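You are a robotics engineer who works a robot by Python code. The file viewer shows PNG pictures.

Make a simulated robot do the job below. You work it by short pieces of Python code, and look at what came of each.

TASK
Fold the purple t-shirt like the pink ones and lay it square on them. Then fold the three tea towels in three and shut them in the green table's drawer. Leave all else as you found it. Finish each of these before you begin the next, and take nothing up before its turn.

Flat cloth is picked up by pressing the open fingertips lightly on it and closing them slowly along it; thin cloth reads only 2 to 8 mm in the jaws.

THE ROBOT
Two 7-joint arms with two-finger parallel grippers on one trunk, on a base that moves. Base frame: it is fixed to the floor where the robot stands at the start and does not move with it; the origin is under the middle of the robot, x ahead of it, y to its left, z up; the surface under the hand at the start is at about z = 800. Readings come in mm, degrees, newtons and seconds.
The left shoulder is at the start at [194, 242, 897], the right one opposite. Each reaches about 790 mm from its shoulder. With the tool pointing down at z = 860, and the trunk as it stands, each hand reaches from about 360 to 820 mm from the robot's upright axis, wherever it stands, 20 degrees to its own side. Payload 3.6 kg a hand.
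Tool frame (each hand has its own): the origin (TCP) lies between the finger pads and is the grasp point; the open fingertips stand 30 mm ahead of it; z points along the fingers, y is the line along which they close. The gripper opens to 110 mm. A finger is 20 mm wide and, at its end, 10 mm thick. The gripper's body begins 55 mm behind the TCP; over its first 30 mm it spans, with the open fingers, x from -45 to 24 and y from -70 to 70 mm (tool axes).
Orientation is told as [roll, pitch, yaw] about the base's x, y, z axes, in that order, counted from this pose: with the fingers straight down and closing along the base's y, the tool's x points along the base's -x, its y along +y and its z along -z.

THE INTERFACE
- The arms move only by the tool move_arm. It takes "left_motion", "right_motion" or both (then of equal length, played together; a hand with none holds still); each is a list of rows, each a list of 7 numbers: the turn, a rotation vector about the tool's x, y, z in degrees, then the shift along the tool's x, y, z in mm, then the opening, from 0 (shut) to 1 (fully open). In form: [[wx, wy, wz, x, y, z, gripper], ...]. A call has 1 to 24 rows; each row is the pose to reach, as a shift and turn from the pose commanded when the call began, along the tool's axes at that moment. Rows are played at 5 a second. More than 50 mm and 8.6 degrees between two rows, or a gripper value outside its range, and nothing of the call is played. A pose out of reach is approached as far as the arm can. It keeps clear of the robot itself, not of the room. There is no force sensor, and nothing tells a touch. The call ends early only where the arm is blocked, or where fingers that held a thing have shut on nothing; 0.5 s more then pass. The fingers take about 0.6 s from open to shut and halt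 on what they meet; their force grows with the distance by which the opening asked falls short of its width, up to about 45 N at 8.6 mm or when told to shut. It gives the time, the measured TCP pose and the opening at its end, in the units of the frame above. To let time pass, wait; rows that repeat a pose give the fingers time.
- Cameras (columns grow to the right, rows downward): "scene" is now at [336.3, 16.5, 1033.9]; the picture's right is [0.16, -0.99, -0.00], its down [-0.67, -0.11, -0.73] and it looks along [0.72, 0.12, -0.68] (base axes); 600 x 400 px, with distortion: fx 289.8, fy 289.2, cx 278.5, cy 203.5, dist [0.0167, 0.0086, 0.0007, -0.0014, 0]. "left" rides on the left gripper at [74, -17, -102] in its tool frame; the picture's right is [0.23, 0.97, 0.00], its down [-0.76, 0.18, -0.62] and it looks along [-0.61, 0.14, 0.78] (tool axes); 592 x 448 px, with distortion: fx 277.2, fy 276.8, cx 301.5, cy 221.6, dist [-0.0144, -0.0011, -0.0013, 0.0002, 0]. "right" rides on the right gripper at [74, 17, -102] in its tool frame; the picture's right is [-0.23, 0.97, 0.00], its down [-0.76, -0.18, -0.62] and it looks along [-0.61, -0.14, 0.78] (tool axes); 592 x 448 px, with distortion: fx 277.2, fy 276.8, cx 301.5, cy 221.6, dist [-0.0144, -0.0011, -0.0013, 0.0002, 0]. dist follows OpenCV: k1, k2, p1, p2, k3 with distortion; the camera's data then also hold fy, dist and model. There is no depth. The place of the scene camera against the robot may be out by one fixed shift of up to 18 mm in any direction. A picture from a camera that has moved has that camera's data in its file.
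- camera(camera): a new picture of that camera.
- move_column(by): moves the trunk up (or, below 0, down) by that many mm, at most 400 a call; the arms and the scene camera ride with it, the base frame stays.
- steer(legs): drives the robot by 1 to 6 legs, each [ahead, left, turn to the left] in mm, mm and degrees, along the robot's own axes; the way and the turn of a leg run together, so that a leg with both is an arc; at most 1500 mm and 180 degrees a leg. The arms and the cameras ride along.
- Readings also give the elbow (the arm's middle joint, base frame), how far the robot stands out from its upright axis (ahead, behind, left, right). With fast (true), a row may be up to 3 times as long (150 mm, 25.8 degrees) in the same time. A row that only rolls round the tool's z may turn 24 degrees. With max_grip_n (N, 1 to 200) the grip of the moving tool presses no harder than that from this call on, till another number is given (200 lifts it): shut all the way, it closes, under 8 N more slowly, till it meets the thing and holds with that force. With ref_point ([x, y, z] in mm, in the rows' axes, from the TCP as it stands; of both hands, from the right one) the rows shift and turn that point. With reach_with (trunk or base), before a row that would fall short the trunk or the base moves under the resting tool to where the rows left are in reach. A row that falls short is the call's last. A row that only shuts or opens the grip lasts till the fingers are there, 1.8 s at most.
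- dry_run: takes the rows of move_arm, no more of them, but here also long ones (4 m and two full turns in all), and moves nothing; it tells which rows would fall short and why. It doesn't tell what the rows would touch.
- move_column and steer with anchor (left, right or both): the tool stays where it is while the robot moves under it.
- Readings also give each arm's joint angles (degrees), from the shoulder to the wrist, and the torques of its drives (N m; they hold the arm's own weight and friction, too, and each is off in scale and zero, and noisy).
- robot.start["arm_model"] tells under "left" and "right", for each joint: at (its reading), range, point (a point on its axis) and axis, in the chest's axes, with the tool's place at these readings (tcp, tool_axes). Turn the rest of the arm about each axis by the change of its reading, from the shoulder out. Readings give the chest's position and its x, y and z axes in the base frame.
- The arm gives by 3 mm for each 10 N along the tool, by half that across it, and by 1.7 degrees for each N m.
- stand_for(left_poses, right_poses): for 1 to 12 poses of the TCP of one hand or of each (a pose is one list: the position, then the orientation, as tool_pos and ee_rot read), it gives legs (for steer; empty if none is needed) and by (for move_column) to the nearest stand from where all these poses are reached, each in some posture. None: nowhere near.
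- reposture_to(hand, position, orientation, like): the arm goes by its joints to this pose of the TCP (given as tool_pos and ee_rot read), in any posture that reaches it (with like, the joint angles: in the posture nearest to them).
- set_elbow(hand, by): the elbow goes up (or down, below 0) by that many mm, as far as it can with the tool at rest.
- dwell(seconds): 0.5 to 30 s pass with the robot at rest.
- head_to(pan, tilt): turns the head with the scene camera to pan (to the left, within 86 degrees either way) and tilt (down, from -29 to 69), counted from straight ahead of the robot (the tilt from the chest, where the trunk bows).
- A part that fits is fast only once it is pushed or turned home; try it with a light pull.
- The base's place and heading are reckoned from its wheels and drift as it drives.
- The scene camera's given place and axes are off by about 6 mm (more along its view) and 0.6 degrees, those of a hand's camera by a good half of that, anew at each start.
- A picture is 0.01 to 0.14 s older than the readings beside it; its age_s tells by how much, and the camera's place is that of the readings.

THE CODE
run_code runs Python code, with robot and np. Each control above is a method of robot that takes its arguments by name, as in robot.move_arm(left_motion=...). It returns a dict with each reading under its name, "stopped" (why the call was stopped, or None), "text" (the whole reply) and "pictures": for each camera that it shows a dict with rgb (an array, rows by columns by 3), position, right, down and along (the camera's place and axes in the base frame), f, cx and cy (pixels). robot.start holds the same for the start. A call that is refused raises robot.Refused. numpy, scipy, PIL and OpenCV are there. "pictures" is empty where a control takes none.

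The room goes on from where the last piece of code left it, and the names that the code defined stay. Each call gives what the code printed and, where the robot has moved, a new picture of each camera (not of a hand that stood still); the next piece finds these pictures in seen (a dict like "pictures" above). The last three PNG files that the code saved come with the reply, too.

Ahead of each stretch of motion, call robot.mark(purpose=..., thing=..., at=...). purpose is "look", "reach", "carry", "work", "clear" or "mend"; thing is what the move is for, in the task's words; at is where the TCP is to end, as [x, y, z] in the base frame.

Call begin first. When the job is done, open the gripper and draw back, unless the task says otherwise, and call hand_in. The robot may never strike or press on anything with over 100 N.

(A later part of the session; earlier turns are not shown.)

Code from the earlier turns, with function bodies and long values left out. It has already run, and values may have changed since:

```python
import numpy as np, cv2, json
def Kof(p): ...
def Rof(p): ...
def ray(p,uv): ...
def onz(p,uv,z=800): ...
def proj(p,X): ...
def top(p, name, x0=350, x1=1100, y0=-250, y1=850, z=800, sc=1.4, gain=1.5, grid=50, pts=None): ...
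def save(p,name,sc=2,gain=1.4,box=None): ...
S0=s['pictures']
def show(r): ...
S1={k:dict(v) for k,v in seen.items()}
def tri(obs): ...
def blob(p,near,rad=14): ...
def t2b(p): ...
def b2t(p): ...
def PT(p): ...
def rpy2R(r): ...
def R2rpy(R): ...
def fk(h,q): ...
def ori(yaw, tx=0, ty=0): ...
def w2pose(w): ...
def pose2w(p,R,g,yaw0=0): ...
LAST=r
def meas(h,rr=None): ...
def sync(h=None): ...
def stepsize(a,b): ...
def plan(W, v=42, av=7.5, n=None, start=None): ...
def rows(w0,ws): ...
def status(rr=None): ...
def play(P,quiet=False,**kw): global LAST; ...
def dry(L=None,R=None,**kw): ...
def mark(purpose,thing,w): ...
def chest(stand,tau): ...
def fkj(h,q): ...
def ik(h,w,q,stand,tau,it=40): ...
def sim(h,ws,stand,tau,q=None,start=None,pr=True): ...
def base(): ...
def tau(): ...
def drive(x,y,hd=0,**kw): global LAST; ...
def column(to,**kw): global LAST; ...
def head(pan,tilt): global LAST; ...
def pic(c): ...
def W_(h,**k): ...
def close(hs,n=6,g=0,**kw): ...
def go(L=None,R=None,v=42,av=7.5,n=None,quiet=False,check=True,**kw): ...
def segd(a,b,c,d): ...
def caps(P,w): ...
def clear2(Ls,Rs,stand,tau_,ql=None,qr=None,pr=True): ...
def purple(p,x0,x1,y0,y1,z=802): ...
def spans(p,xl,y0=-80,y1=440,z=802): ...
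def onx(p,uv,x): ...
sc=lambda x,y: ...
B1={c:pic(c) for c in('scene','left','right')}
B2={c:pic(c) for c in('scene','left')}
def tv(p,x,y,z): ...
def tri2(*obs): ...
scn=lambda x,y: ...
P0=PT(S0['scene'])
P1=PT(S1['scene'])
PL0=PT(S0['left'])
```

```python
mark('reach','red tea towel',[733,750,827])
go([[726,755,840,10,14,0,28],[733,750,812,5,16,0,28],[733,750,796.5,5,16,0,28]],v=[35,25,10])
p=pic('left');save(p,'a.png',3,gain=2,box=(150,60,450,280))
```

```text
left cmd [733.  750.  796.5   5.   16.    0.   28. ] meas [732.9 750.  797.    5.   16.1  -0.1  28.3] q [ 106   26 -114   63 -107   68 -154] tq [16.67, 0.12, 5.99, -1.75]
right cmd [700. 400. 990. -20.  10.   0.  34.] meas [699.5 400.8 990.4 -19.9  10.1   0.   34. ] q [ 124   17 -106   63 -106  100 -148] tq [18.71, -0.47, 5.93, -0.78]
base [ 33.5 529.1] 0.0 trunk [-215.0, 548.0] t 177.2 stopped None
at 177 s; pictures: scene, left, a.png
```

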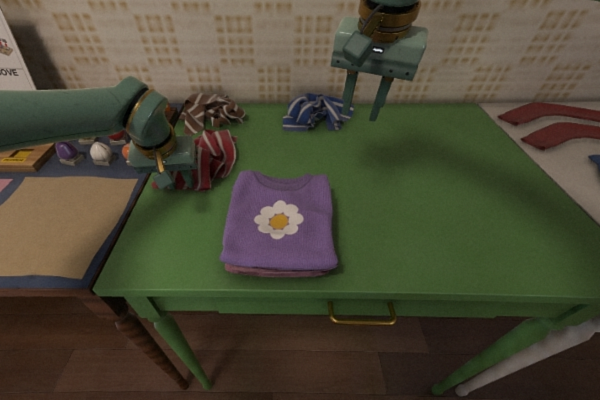

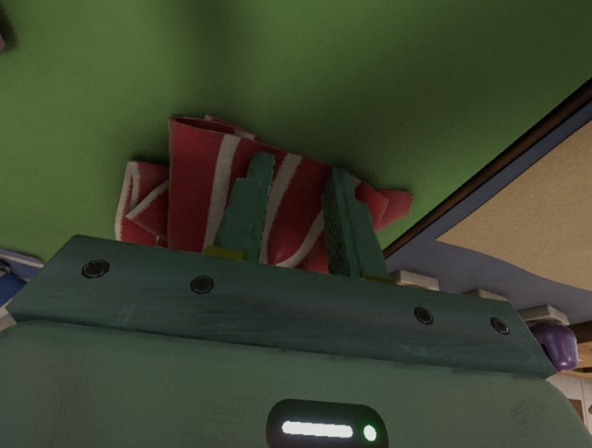

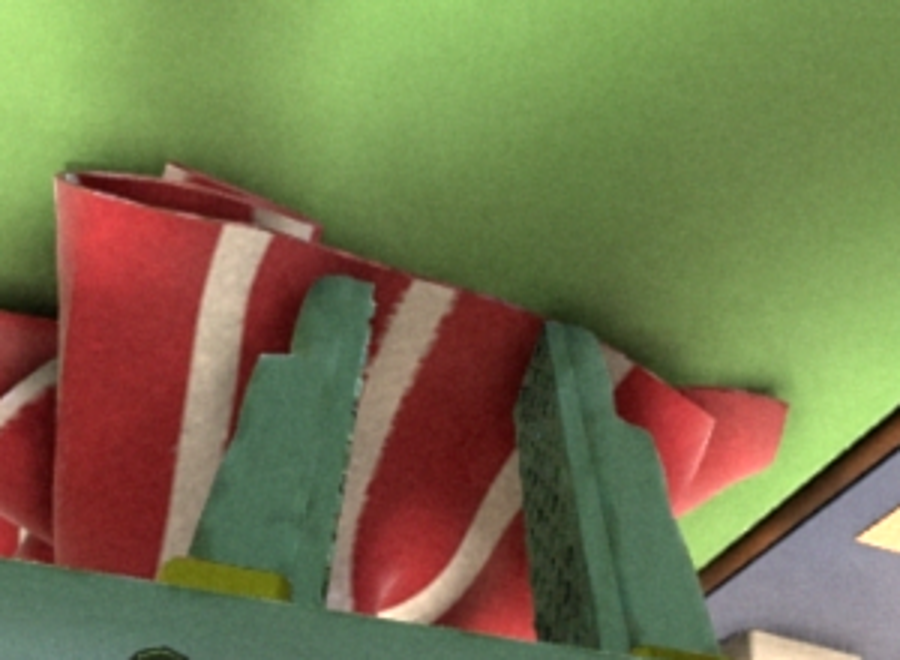

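```python
play({'left':np.array([W_('left',z=795)]+[W_('left',z=795,g=g) for g in(21,14,7,0,0)])})
assert LAST['left_grip_width']>0.8
mark('carry','red tea towel',[760,735,1280])
go([[735,748,850,5,16,0,0],[755,738,1050,15,25,0,0],[760,735,1265,30,40,0,0]],v=[25,40,40])
head(8,25)
B={c:pic(c) for c in('scene','left','right')}
```

```text
left cmd [733. 750. 795.   5.  16.   0.   0.] meas [732.8 749.9 796.1   5.   16.1  -0.2   0. ] q [ 106   26 -114   63 -107   68 -154] tq [15.79, 0.3, 5.45, -1.14]
right cmd [700. 400. 990. -20.  10.   0.  34.] meas [699.3 400.9 990.4 -19.8  10.1   0.   34. ] q [ 124   17 -106   63 -106  100 -148] tq [19.19, -0.4, 5.93, -0.94]
base [ 33.5 529.1] 0.0 trunk [-215.0, 548.0] t 183.9 stopped None
Traceback (most recent call last):
  File "code77", line 3, in <module>
    assert LAST['left_grip_width']>0.8
           ^^^^^^^^^^^^^^^^^^^^^^^^^^^
AssertionError
at 184 s; pictures: scene, left
```

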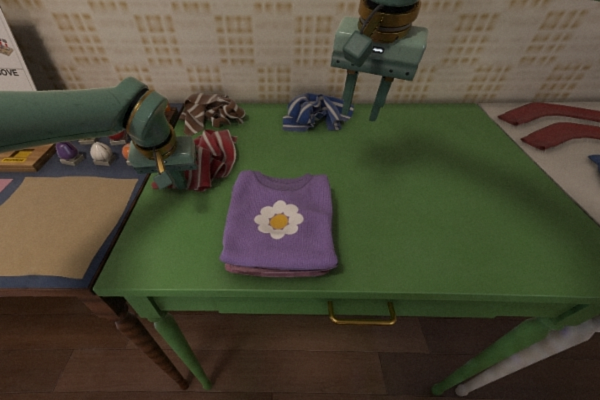

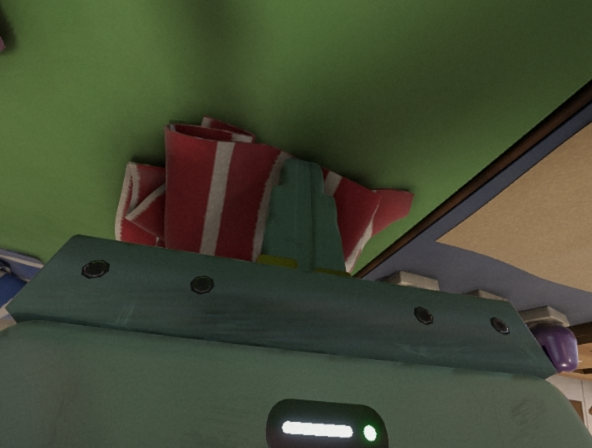

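```python
mark('mend','red tea towel',[746,753,825])
go([W_('left',z=815,g=14),[742,753,830,5,18,0,44],[748,753,812,5,18,0,44],[748,753,794.5,5,18,0,44]],v=[20,20,20,10],n=[0,2,0,0])
p=pic('left');save(p,'a.png',3,gain=2,box=(150,60,450,280))
close(['left'],n=8)
p=pic('left');save(p,'b.png',3,gain=2,box=(150,60,450,280))
```

```text
left cmd [748.  753.  794.5   5.   18.    0.   44. ] meas [747.8 753.6 798.8   4.9  18.1   0.3  44.3] q [ 105   24 -113   60 -107   67 -155] tq [13.12, 0.18, 3.6, -0.39]
right cmd [700. 400. 990. -20.  10.   0.  34.] meas [698.8 400.6 990.7 -19.9  10.1   0.   34. ] q [ 124   17 -106   63 -106  100 -148] tq [18.92, 0.02, 5.75, -0.48]
base [ 33.5 529.1] 0.0 trunk [-215.0, 548.0] t 185.6 stopped None
left cmd [748.  753.  794.5   5.   18.    0.    0. ] meas [747.7 753.4 798.    4.9  18.4   0.2   0. ] q [ 105   24 -113   60 -107   66 -155] tq [13.89, -0.92, 4.36, -0.06]
right cmd [700. 400. 990. -20.  10.   0.  34.] meas [698.8 400.6 990.9 -19.9  10.1   0.   34. ] q [ 124   17 -106   63 -106  100 -148] tq [18.97, -0.4, 5.82, -0.8]
base [ 33.5 529.1] 0.0 trunk [-215.0, 548.0] t 187.9 stopped None
at 188 s; pictures: scene, left, a.png, b.png
```

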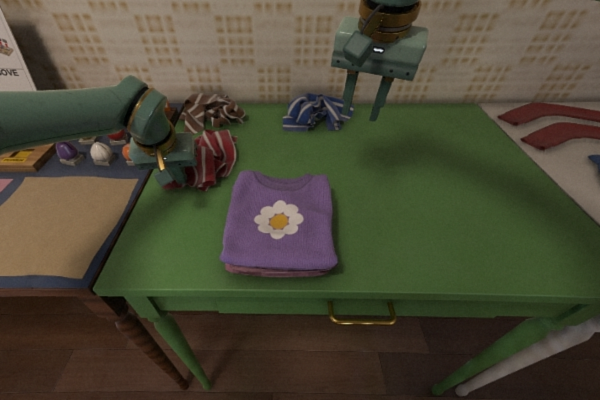

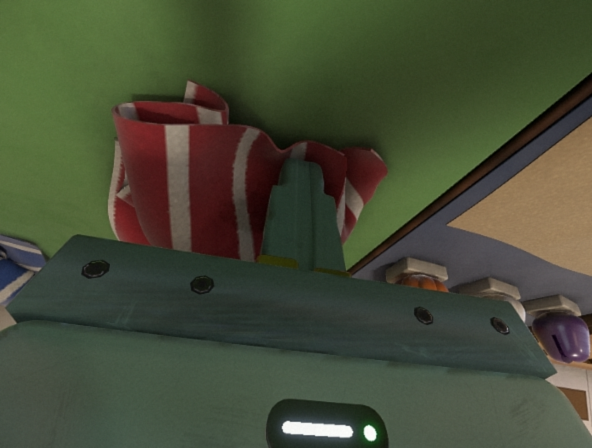

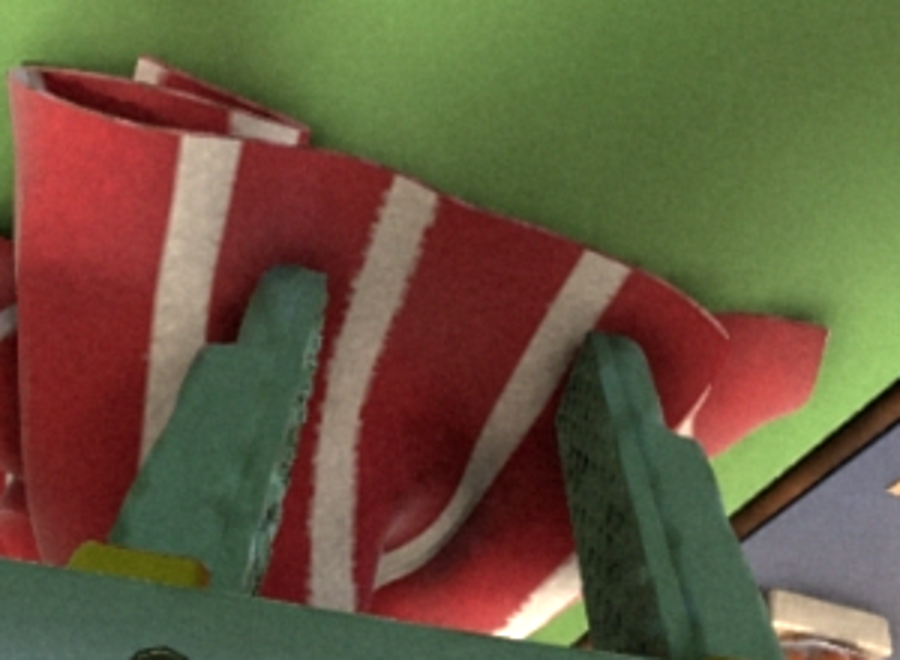

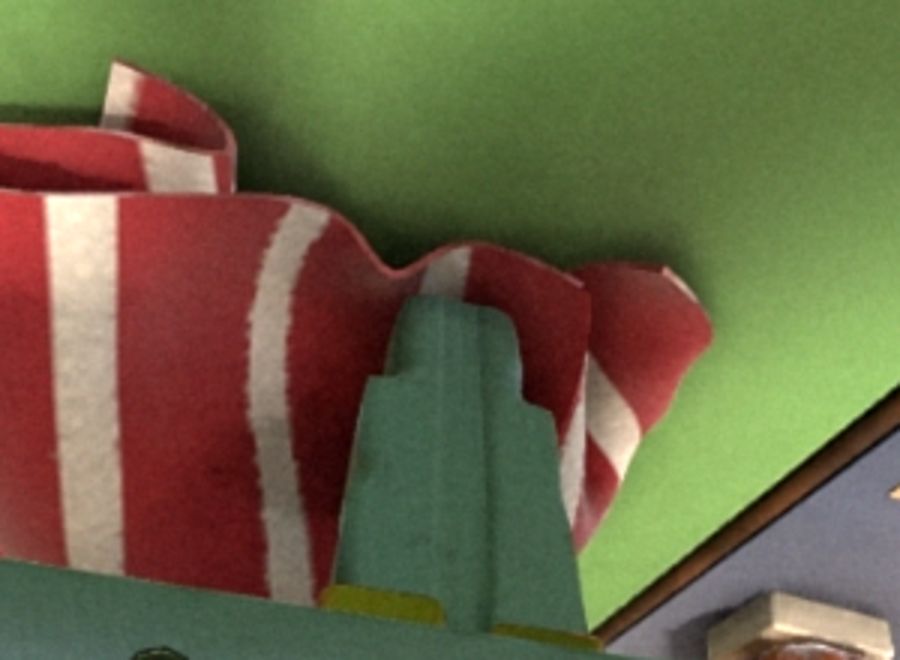

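```python
mark('mend','red tea towel',[705,700,900])
go([W_('left',z=825,g=14),[715,712,865,5,8,0,30]],v=[20,30])
B={c:pic(c) for c in('scene','left')}
top(B['left'],'a.png',x0=670,x1=850,y0=610,y1=830,sc=5,z=800,grid=20,gain=2)
save(B['scene'],'b.png',12,gain=1.9,box=(145,110,255,200))
```

```text
left cmd [715. 712. 865.   5.   8.   0.  30.] meas [714.7 712.5 865.1   5.2   8.3  -0.3  30. ] q [ 114   20 -114   61 -101   84 -162] tq [17.43, -0.09, 6.34, -2.19]
right cmd [700. 400. 990. -20.  10.   0.  34.] meas [699.5 401.2 990.1 -19.8  10.   -0.   34. ] q [ 124   17 -106   63 -106  100 -148] tq [19.32, 0.01, 5.94, -0.9]
base [ 33.5 529.1] 0.0 trunk [-215.0, 548.0] t 189.5 stopped None
at 190 s; pictures: scene, left, a.png, b.png
```

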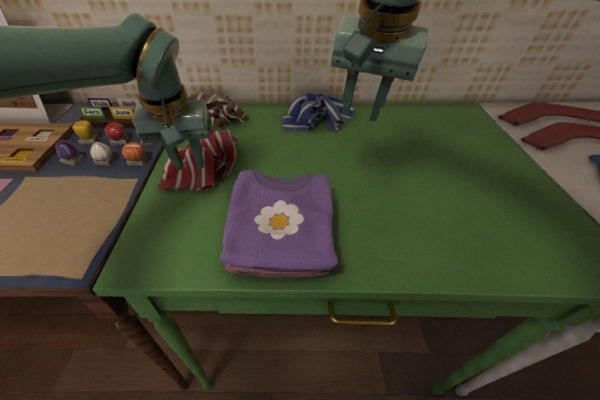

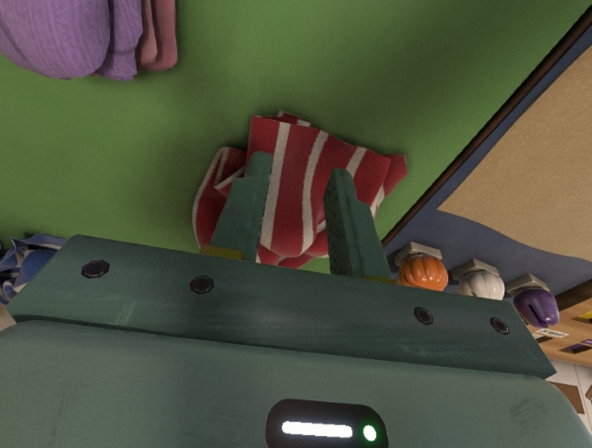

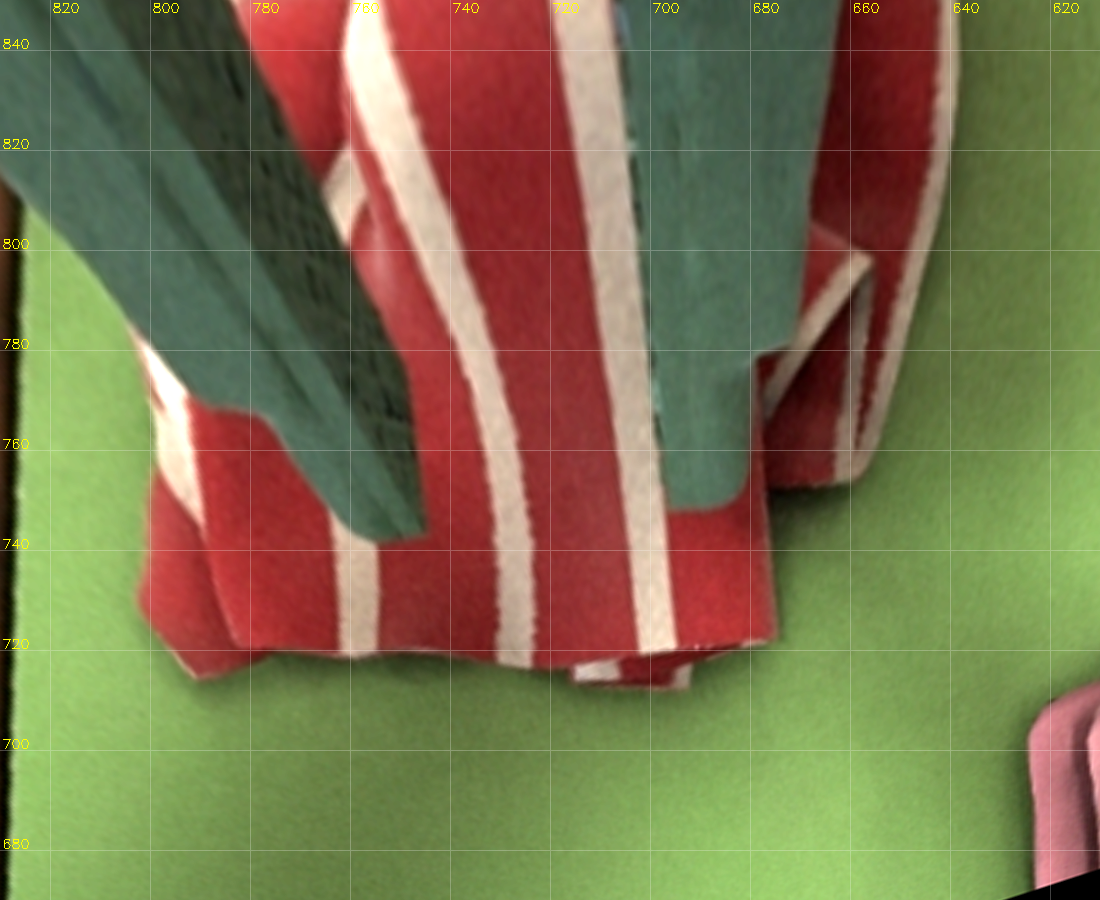

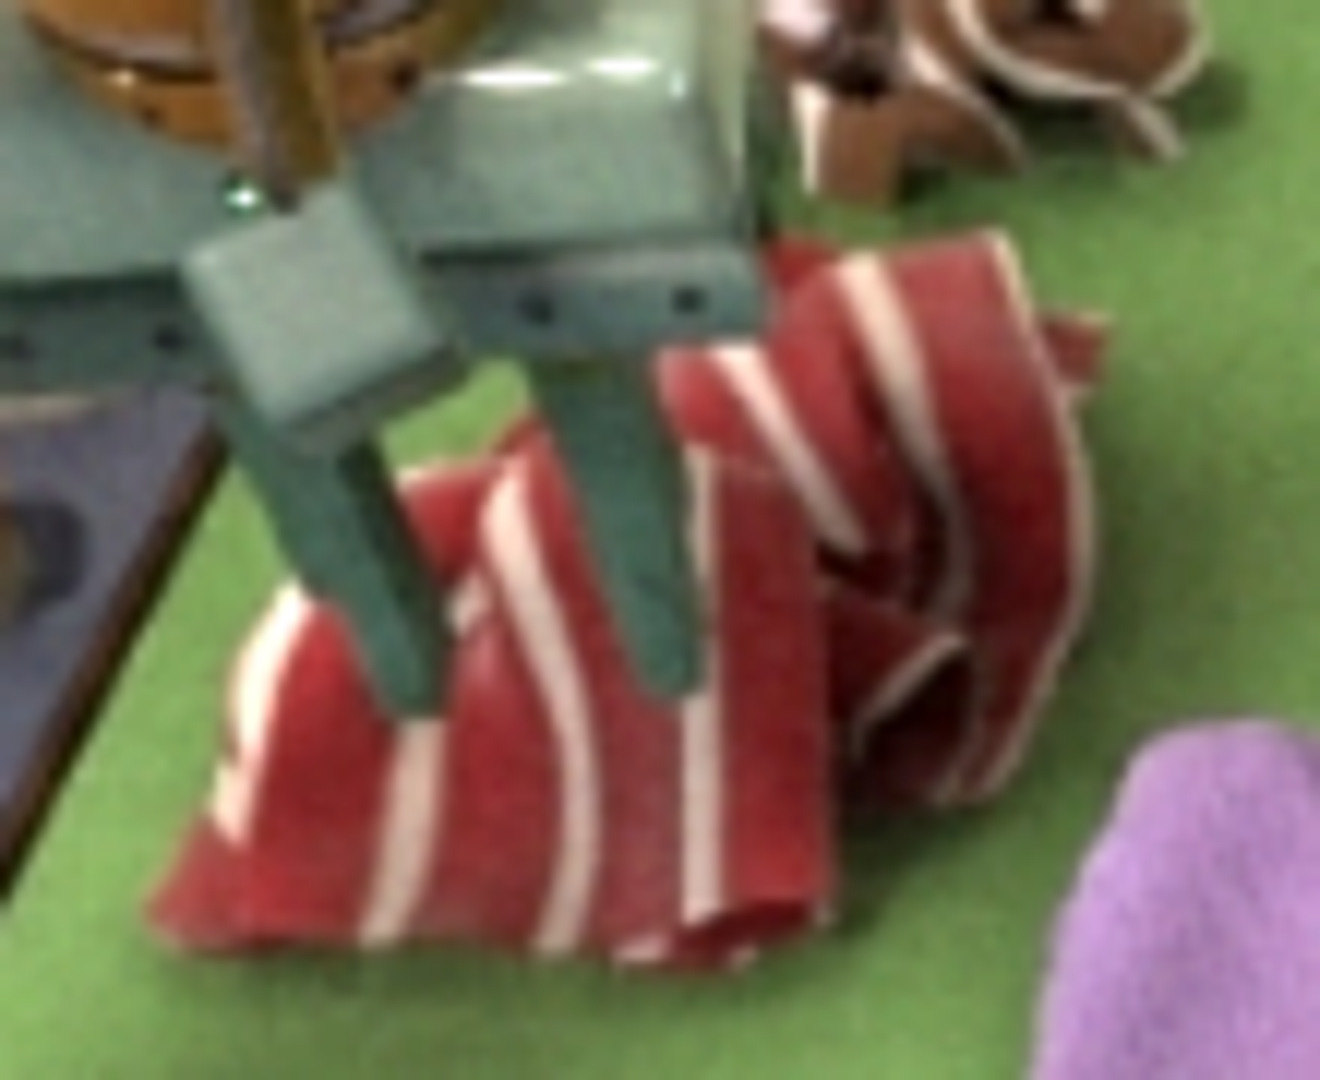

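```python
mark('reach','red tea towel',[737,695,825])
go([[730,697,835,5,15,0,54],[738,695,812,5,16,0,54],[738,695,795.5,5,16,0,54]],v=[30,20,10])
p=pic('left');save(p,'a.png',3,gain=2,box=(150,60,450,280))
close(['left'],n=7)
p=pic('left');save(p,'b.png',3,gain=2,box=(150,60,450,280))
```

```text
left cmd [738.  695.  795.5   5.   16.    0.   54. ] meas [737.8 694.6 798.1   5.   16.3  -0.   54. ] q [ 105   18 -113   59 -107   70 -151] tq [14.63, -0.25, 4.19, -1.07]
right cmd [700. 400. 990. -20.  10.   0.  34.] meas [698.6 400.6 990.8 -19.9  10.1   0.   34. ] q [ 124   17 -106   63 -106  100 -148] tq [18.42, -0.63, 5.84, -0.84]
base [ 33.5 529.1] 0.0 trunk [-215.0, 548.0] t 191.1 stopped None
left cmd [738.  695.  795.5   5.   16.    0.    0. ] meas [737.6 694.4 798.    4.9  16.3  -0.3   8.4] q [ 105   18 -113   60 -107   69 -151] tq [14.56, 0.88, 3.99, -1.34]
right cmd [700. 400. 990. -20.  10.   0.  34.] meas [698.9 400.5 990.6 -19.9  10.1   0.   34. ] q [ 124   17 -106   63 -106  100 -148] tq [19.09, -0.33, 5.92, -0.67]
base [ 33.5 529.1] 0.0 trunk [-215.0, 548.0] t 199.0 stopped None
at 199 s; pictures: scene, left, a.png, b.png
```

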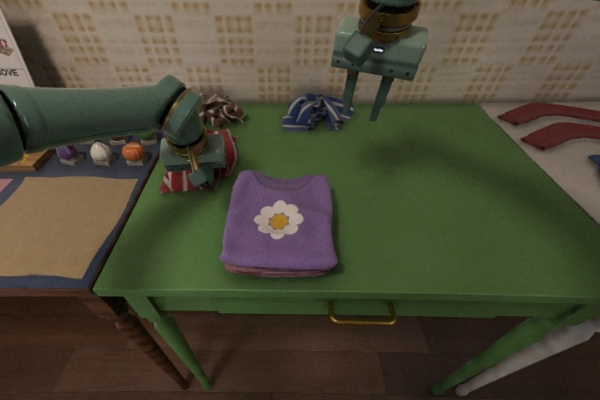

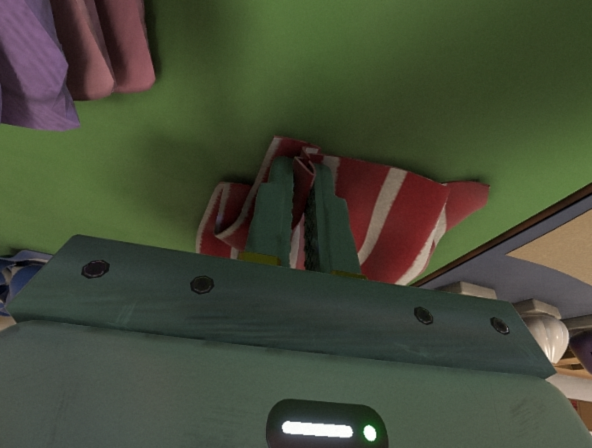

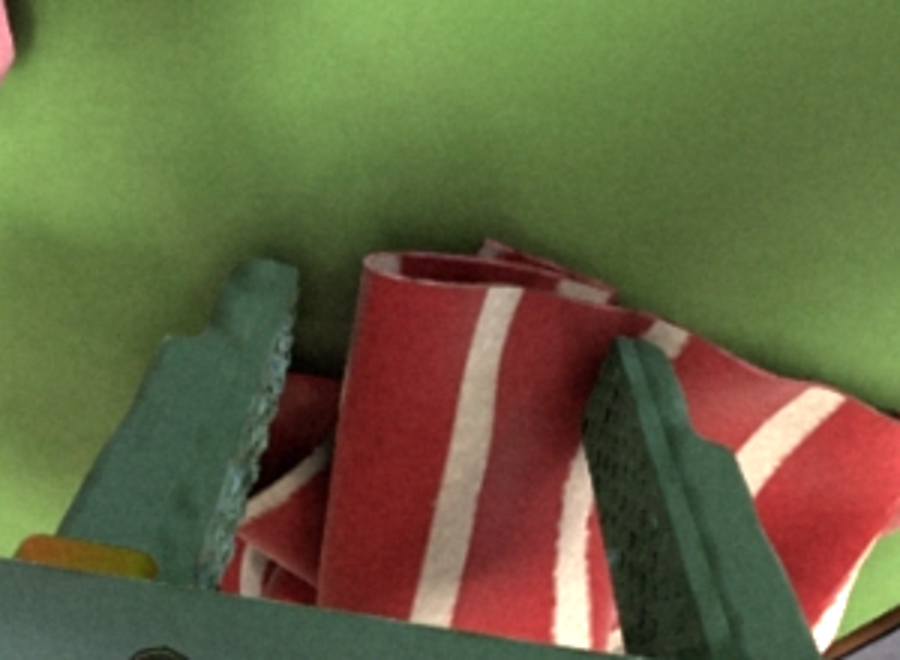

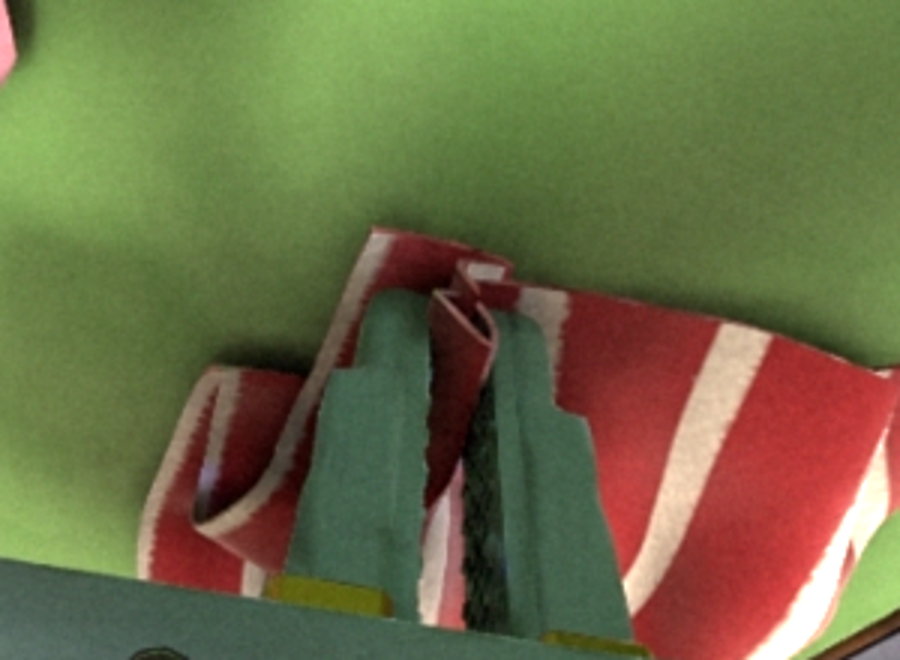

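```python
mark('carry','red tea towel',[770,720,1280])
go([[742,700,850,5,16,0,0],[765,718,1050,15,25,0,0],[770,720,1265,30,40,0,0]],v=[25,40,40])
head(8,28)
B={c:pic(c) for c in('scene','left','right')}
```

```text
left cmd [ 770.  720. 1265.   30.   40.    0.    0.] meas [ 769.6  721.2 1263.8   30.1   40.2   -0.1    3.2] q [ 143    8 -108   29 -103   96 -159] tq [16.89, 1.07, 3.39, -2.75]
right cmd [700. 400. 990. -20.  10.   0.  34.] meas [699.7 400.9 989.8 -19.8  10.   -0.   34. ] q [ 124   17 -106   63 -106  100 -148] tq [19.37, -0.11, 6.01, -0.82]
base [ 33.5 529.1] 0.0 trunk [-215.0, 548.0] t 202.6 stopped None
at 204 s; pictures: scene, left
```

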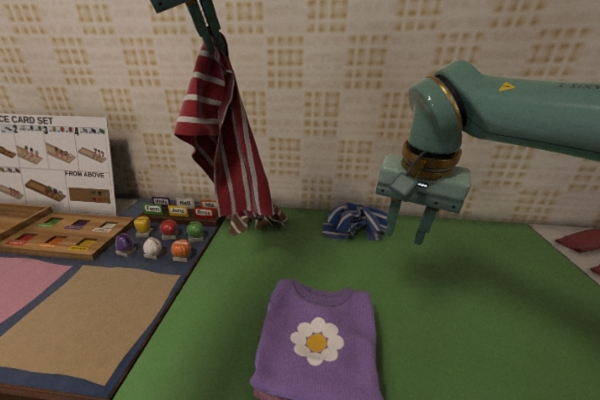

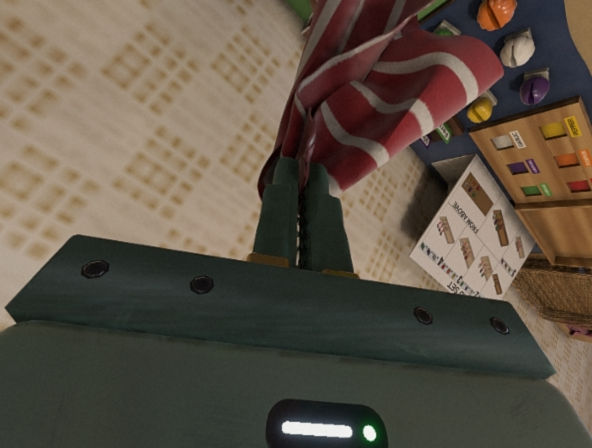

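```python
save(B['scene'],'a.png',5,gain=2,box=(150,20,310,250))
for uv in[(212,45),(176,133),(218,232),(272,215),(200,165)]: print(uv,onx(B['scene'],uv,770))
```

```text
(212, 45) [ 770.   725.5 1272.5]
(176, 133) [ 770.   811.2 1130. ]
(218, 232) [770.  752.8 915.7]
(272, 215) [770.  633.2 968.7]
(200, 165) [ 770.   773.2 1069.3]
at 204 s; pictures: a.png
```

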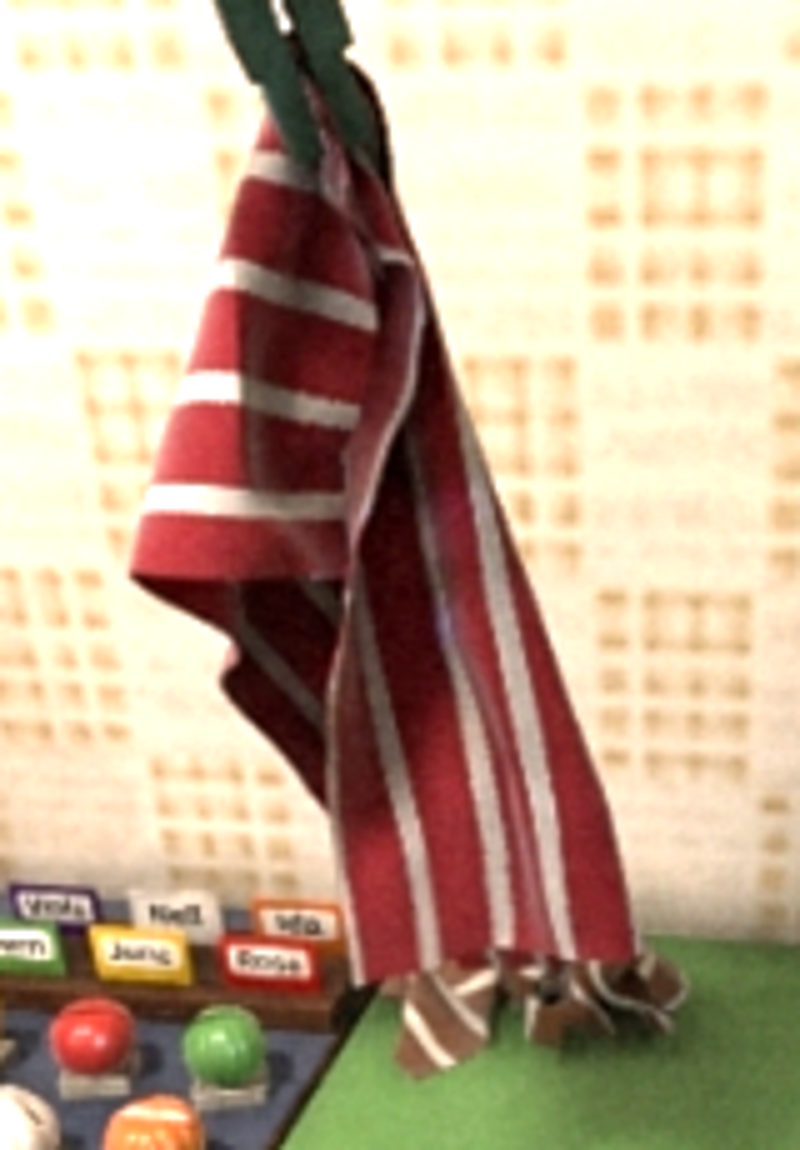

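```python
mark('carry','red tea towel',[810,200,840])
drive(90,30,0)
head(12,45)
go([[600,205,1200,35,15,0,0],[535,200,1140,35,8,0,0],[585,200,1075,35,10,0,0],[720,200,920,30,18,0,0],[815,200,812,25,24,0,0]],v=[45,35,25,30,25])
B={c:pic(c) for c in('scene','left','right')}
top(B['scene'],'a.png',x0=440,x1=900,y0=-20,y1=440,sc=2.4,z=805,grid=20,gain=1.8)
```

```text
left cmd [ 830.2  229.5 1264.6   30.3   40.2    0.1    0. ] meas [ 830.2  229.5 1264.6   30.3   40.2    0.1    3.2] q [ 143    8 -108   29 -103   96 -159] tq [16.21, 1.17, 3.24, -2.82]
right cmd [761.9 -91.  990.4 -19.6  10.    0.   34. ] meas [761.9 -91.  990.4 -19.6  10.    0.   34. ] q [ 124   17 -106   63 -106  100 -148] tq [19.28, -0.35, 5.89, -0.92]
base [99.3 33.7] 0.3 trunk [-214.0, 549.0] t 207.9 stopped None
left cmd [815. 200. 812.  25.  24.   0.   0.] meas [814.9 199.6 812.2  25.2  24.4  -0.1   3.2] q [ 105   21 -110   65 -118   66 -122] tq [18.06, 0.91, 6.3, -1.09]
right cmd [761.9 -91.  990.4 -19.6  10.    0.   34. ] meas [761.8 -91.1 990.6 -19.6  10.1  -0.   34. ] q [ 124   17 -106   63 -106  100 -148] tq [18.64, -0.53, 5.89, -1.0]
base [99.3 33.7] 0.3 trunk [-214.0, 549.0] t 215.8 stopped None
at 216 s; pictures: scene, right, left, a.png
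```

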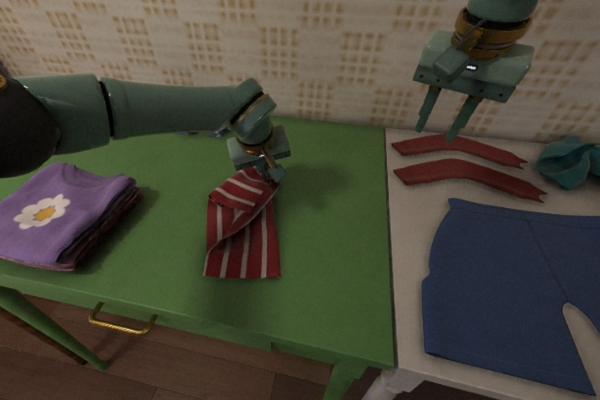

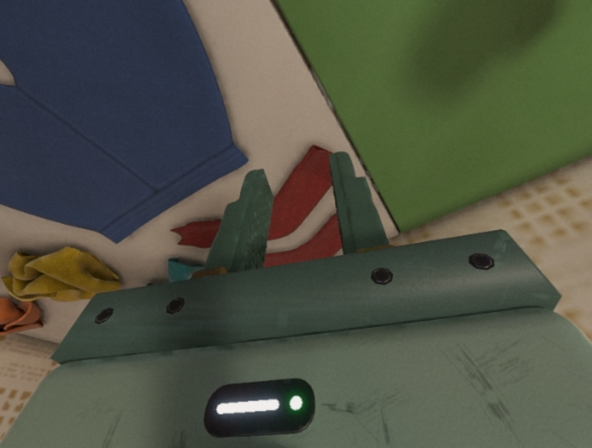

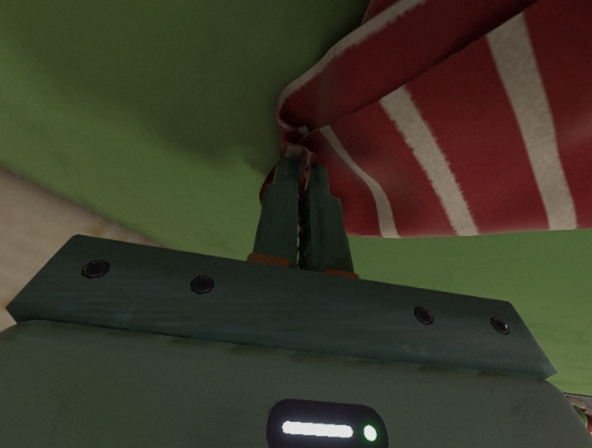

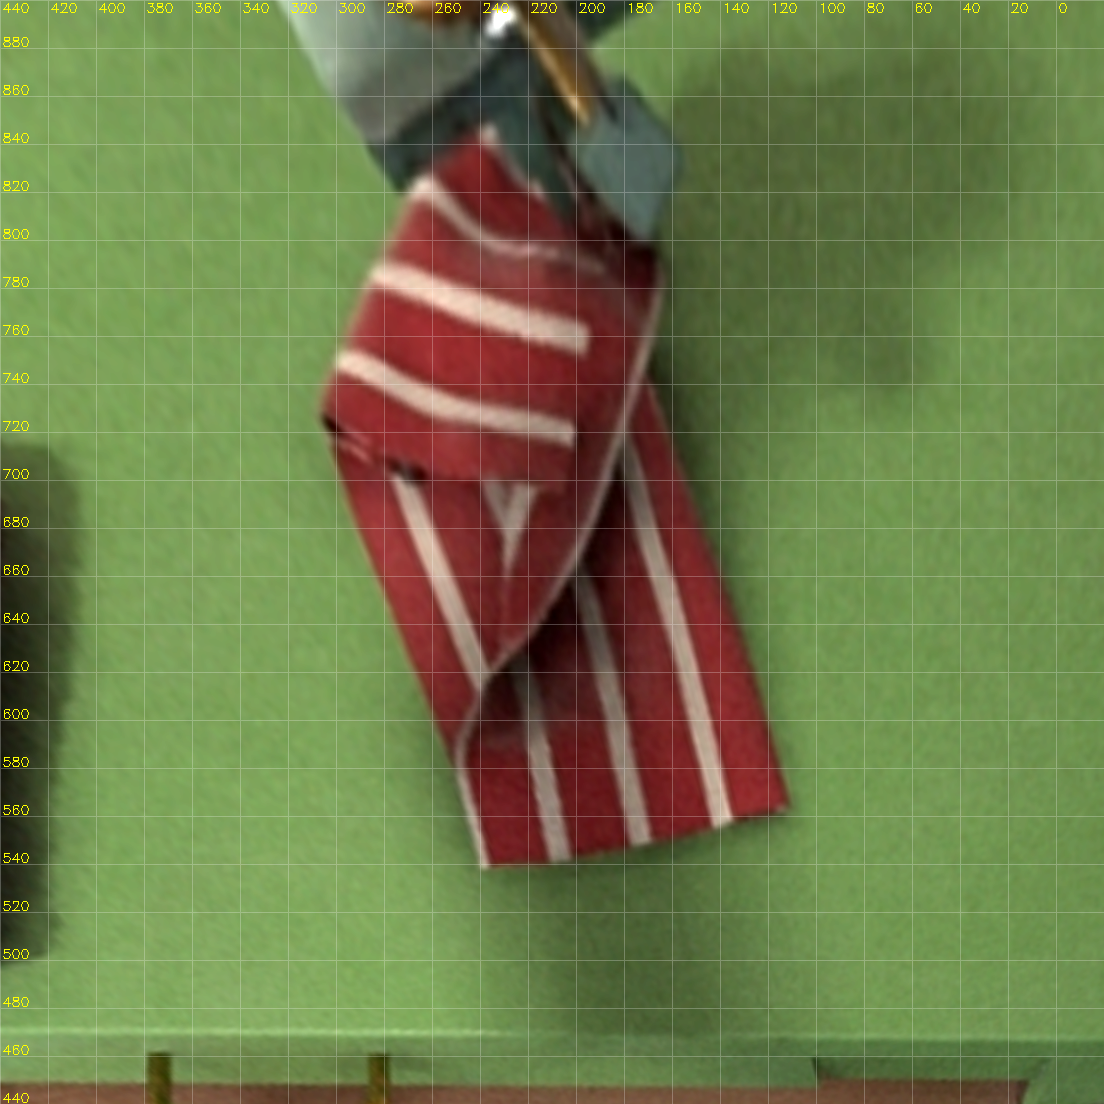

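```python
mark('clear','red tea towel',[700,330,950])
go([W_('left',z=815,g=36),W_('left',dx=8,z=880,g=36),[700,350,950,10,8,0,40]],[W_('right'),W_('right',dy=20),[720,40,960,-20,12,0,40]],v=[20,30,42],n=[2,0,0])
B={c:pic(c) for c in('scene','left','right')}
top(B['scene'],'a.png',x0=440,x1=900,y0=-20,y1=440,sc=2.4,z=805,grid=20,gain=1.8)
```

```text
left cmd [700. 350. 950.  10.   8.   0.  40.] meas [700.3 349.6 949.8  10.    8.2  -0.1  39.3] q [ 129   46 -116   86 -105   93 -163] tq [14.94, -1.72, 7.01, -2.0]
right cmd [720.  40. 960. -20.  12.   0.  40.] meas [719.5  40.1 960.2 -19.8  12.2  -0.1  40.1] q [ 121    4 -104   66 -109   96 -128] tq [18.25, 1.15, 5.93, -0.93]
base [99.3 33.7] 0.3 trunk [-214.0, 549.0] t 219.4 stopped None
at 219 s; pictures: scene, right, left, a.png
```

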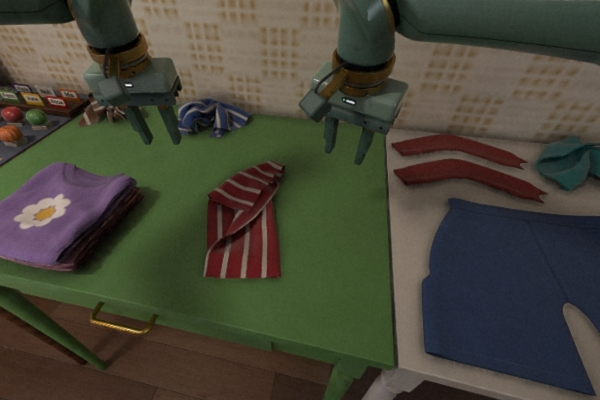

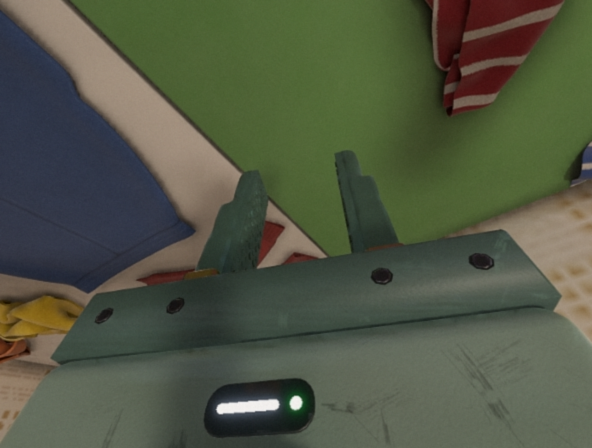

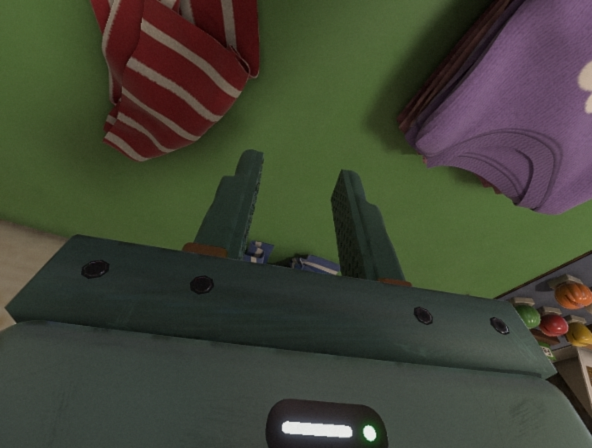

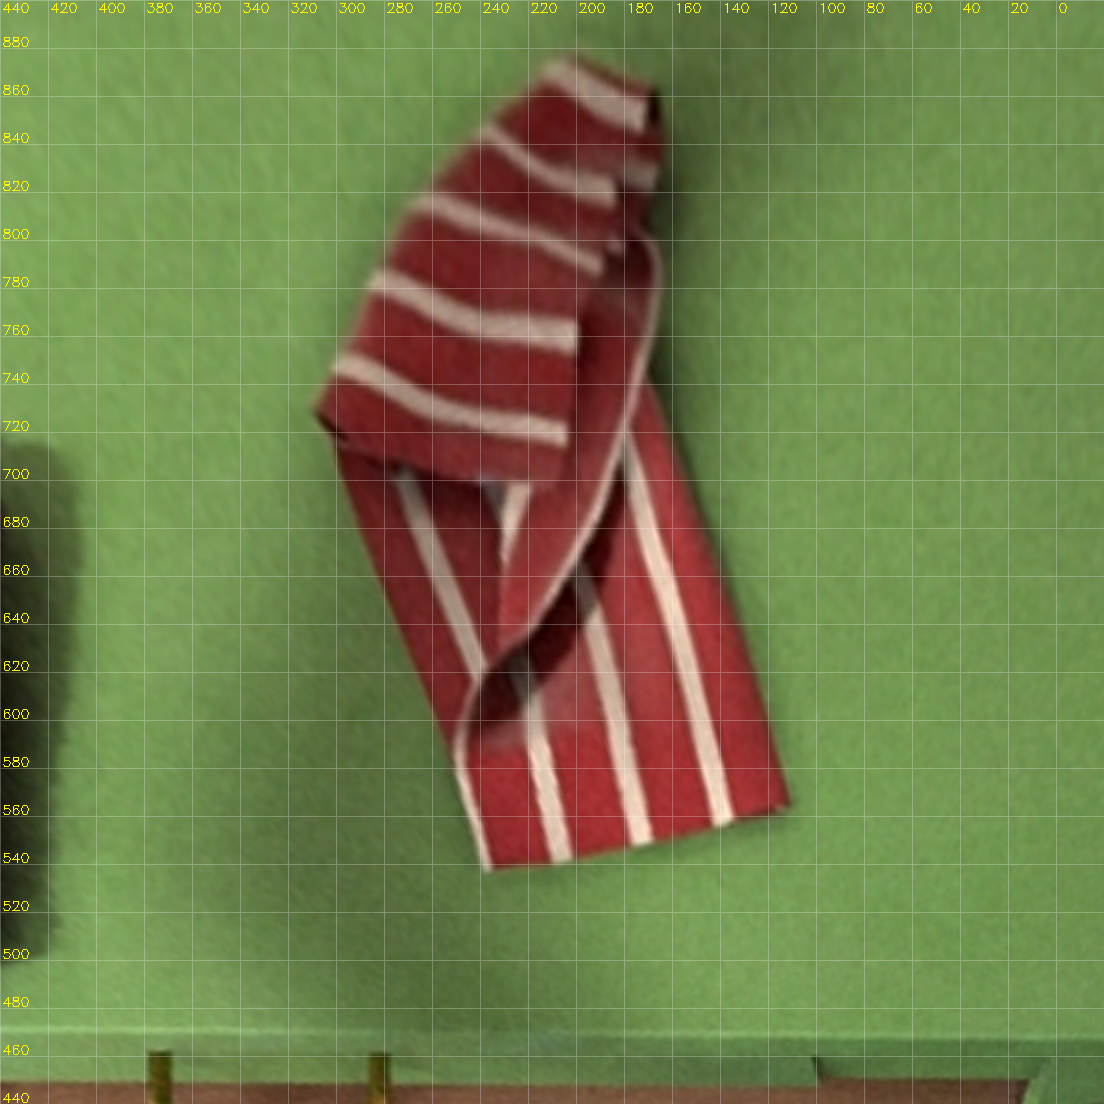

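```python
save(B['left'],'a.png',6,gain=2.3,box=(80,0,280,175));save(B['right'],'b.png',8,gain=2.2,box=(420,0,580,125));save(B['scene'],'c.png',10,gain=2,box=(195,155,295,285))
```

```text
at 219 s; pictures: a.png, b.png, c.png
```

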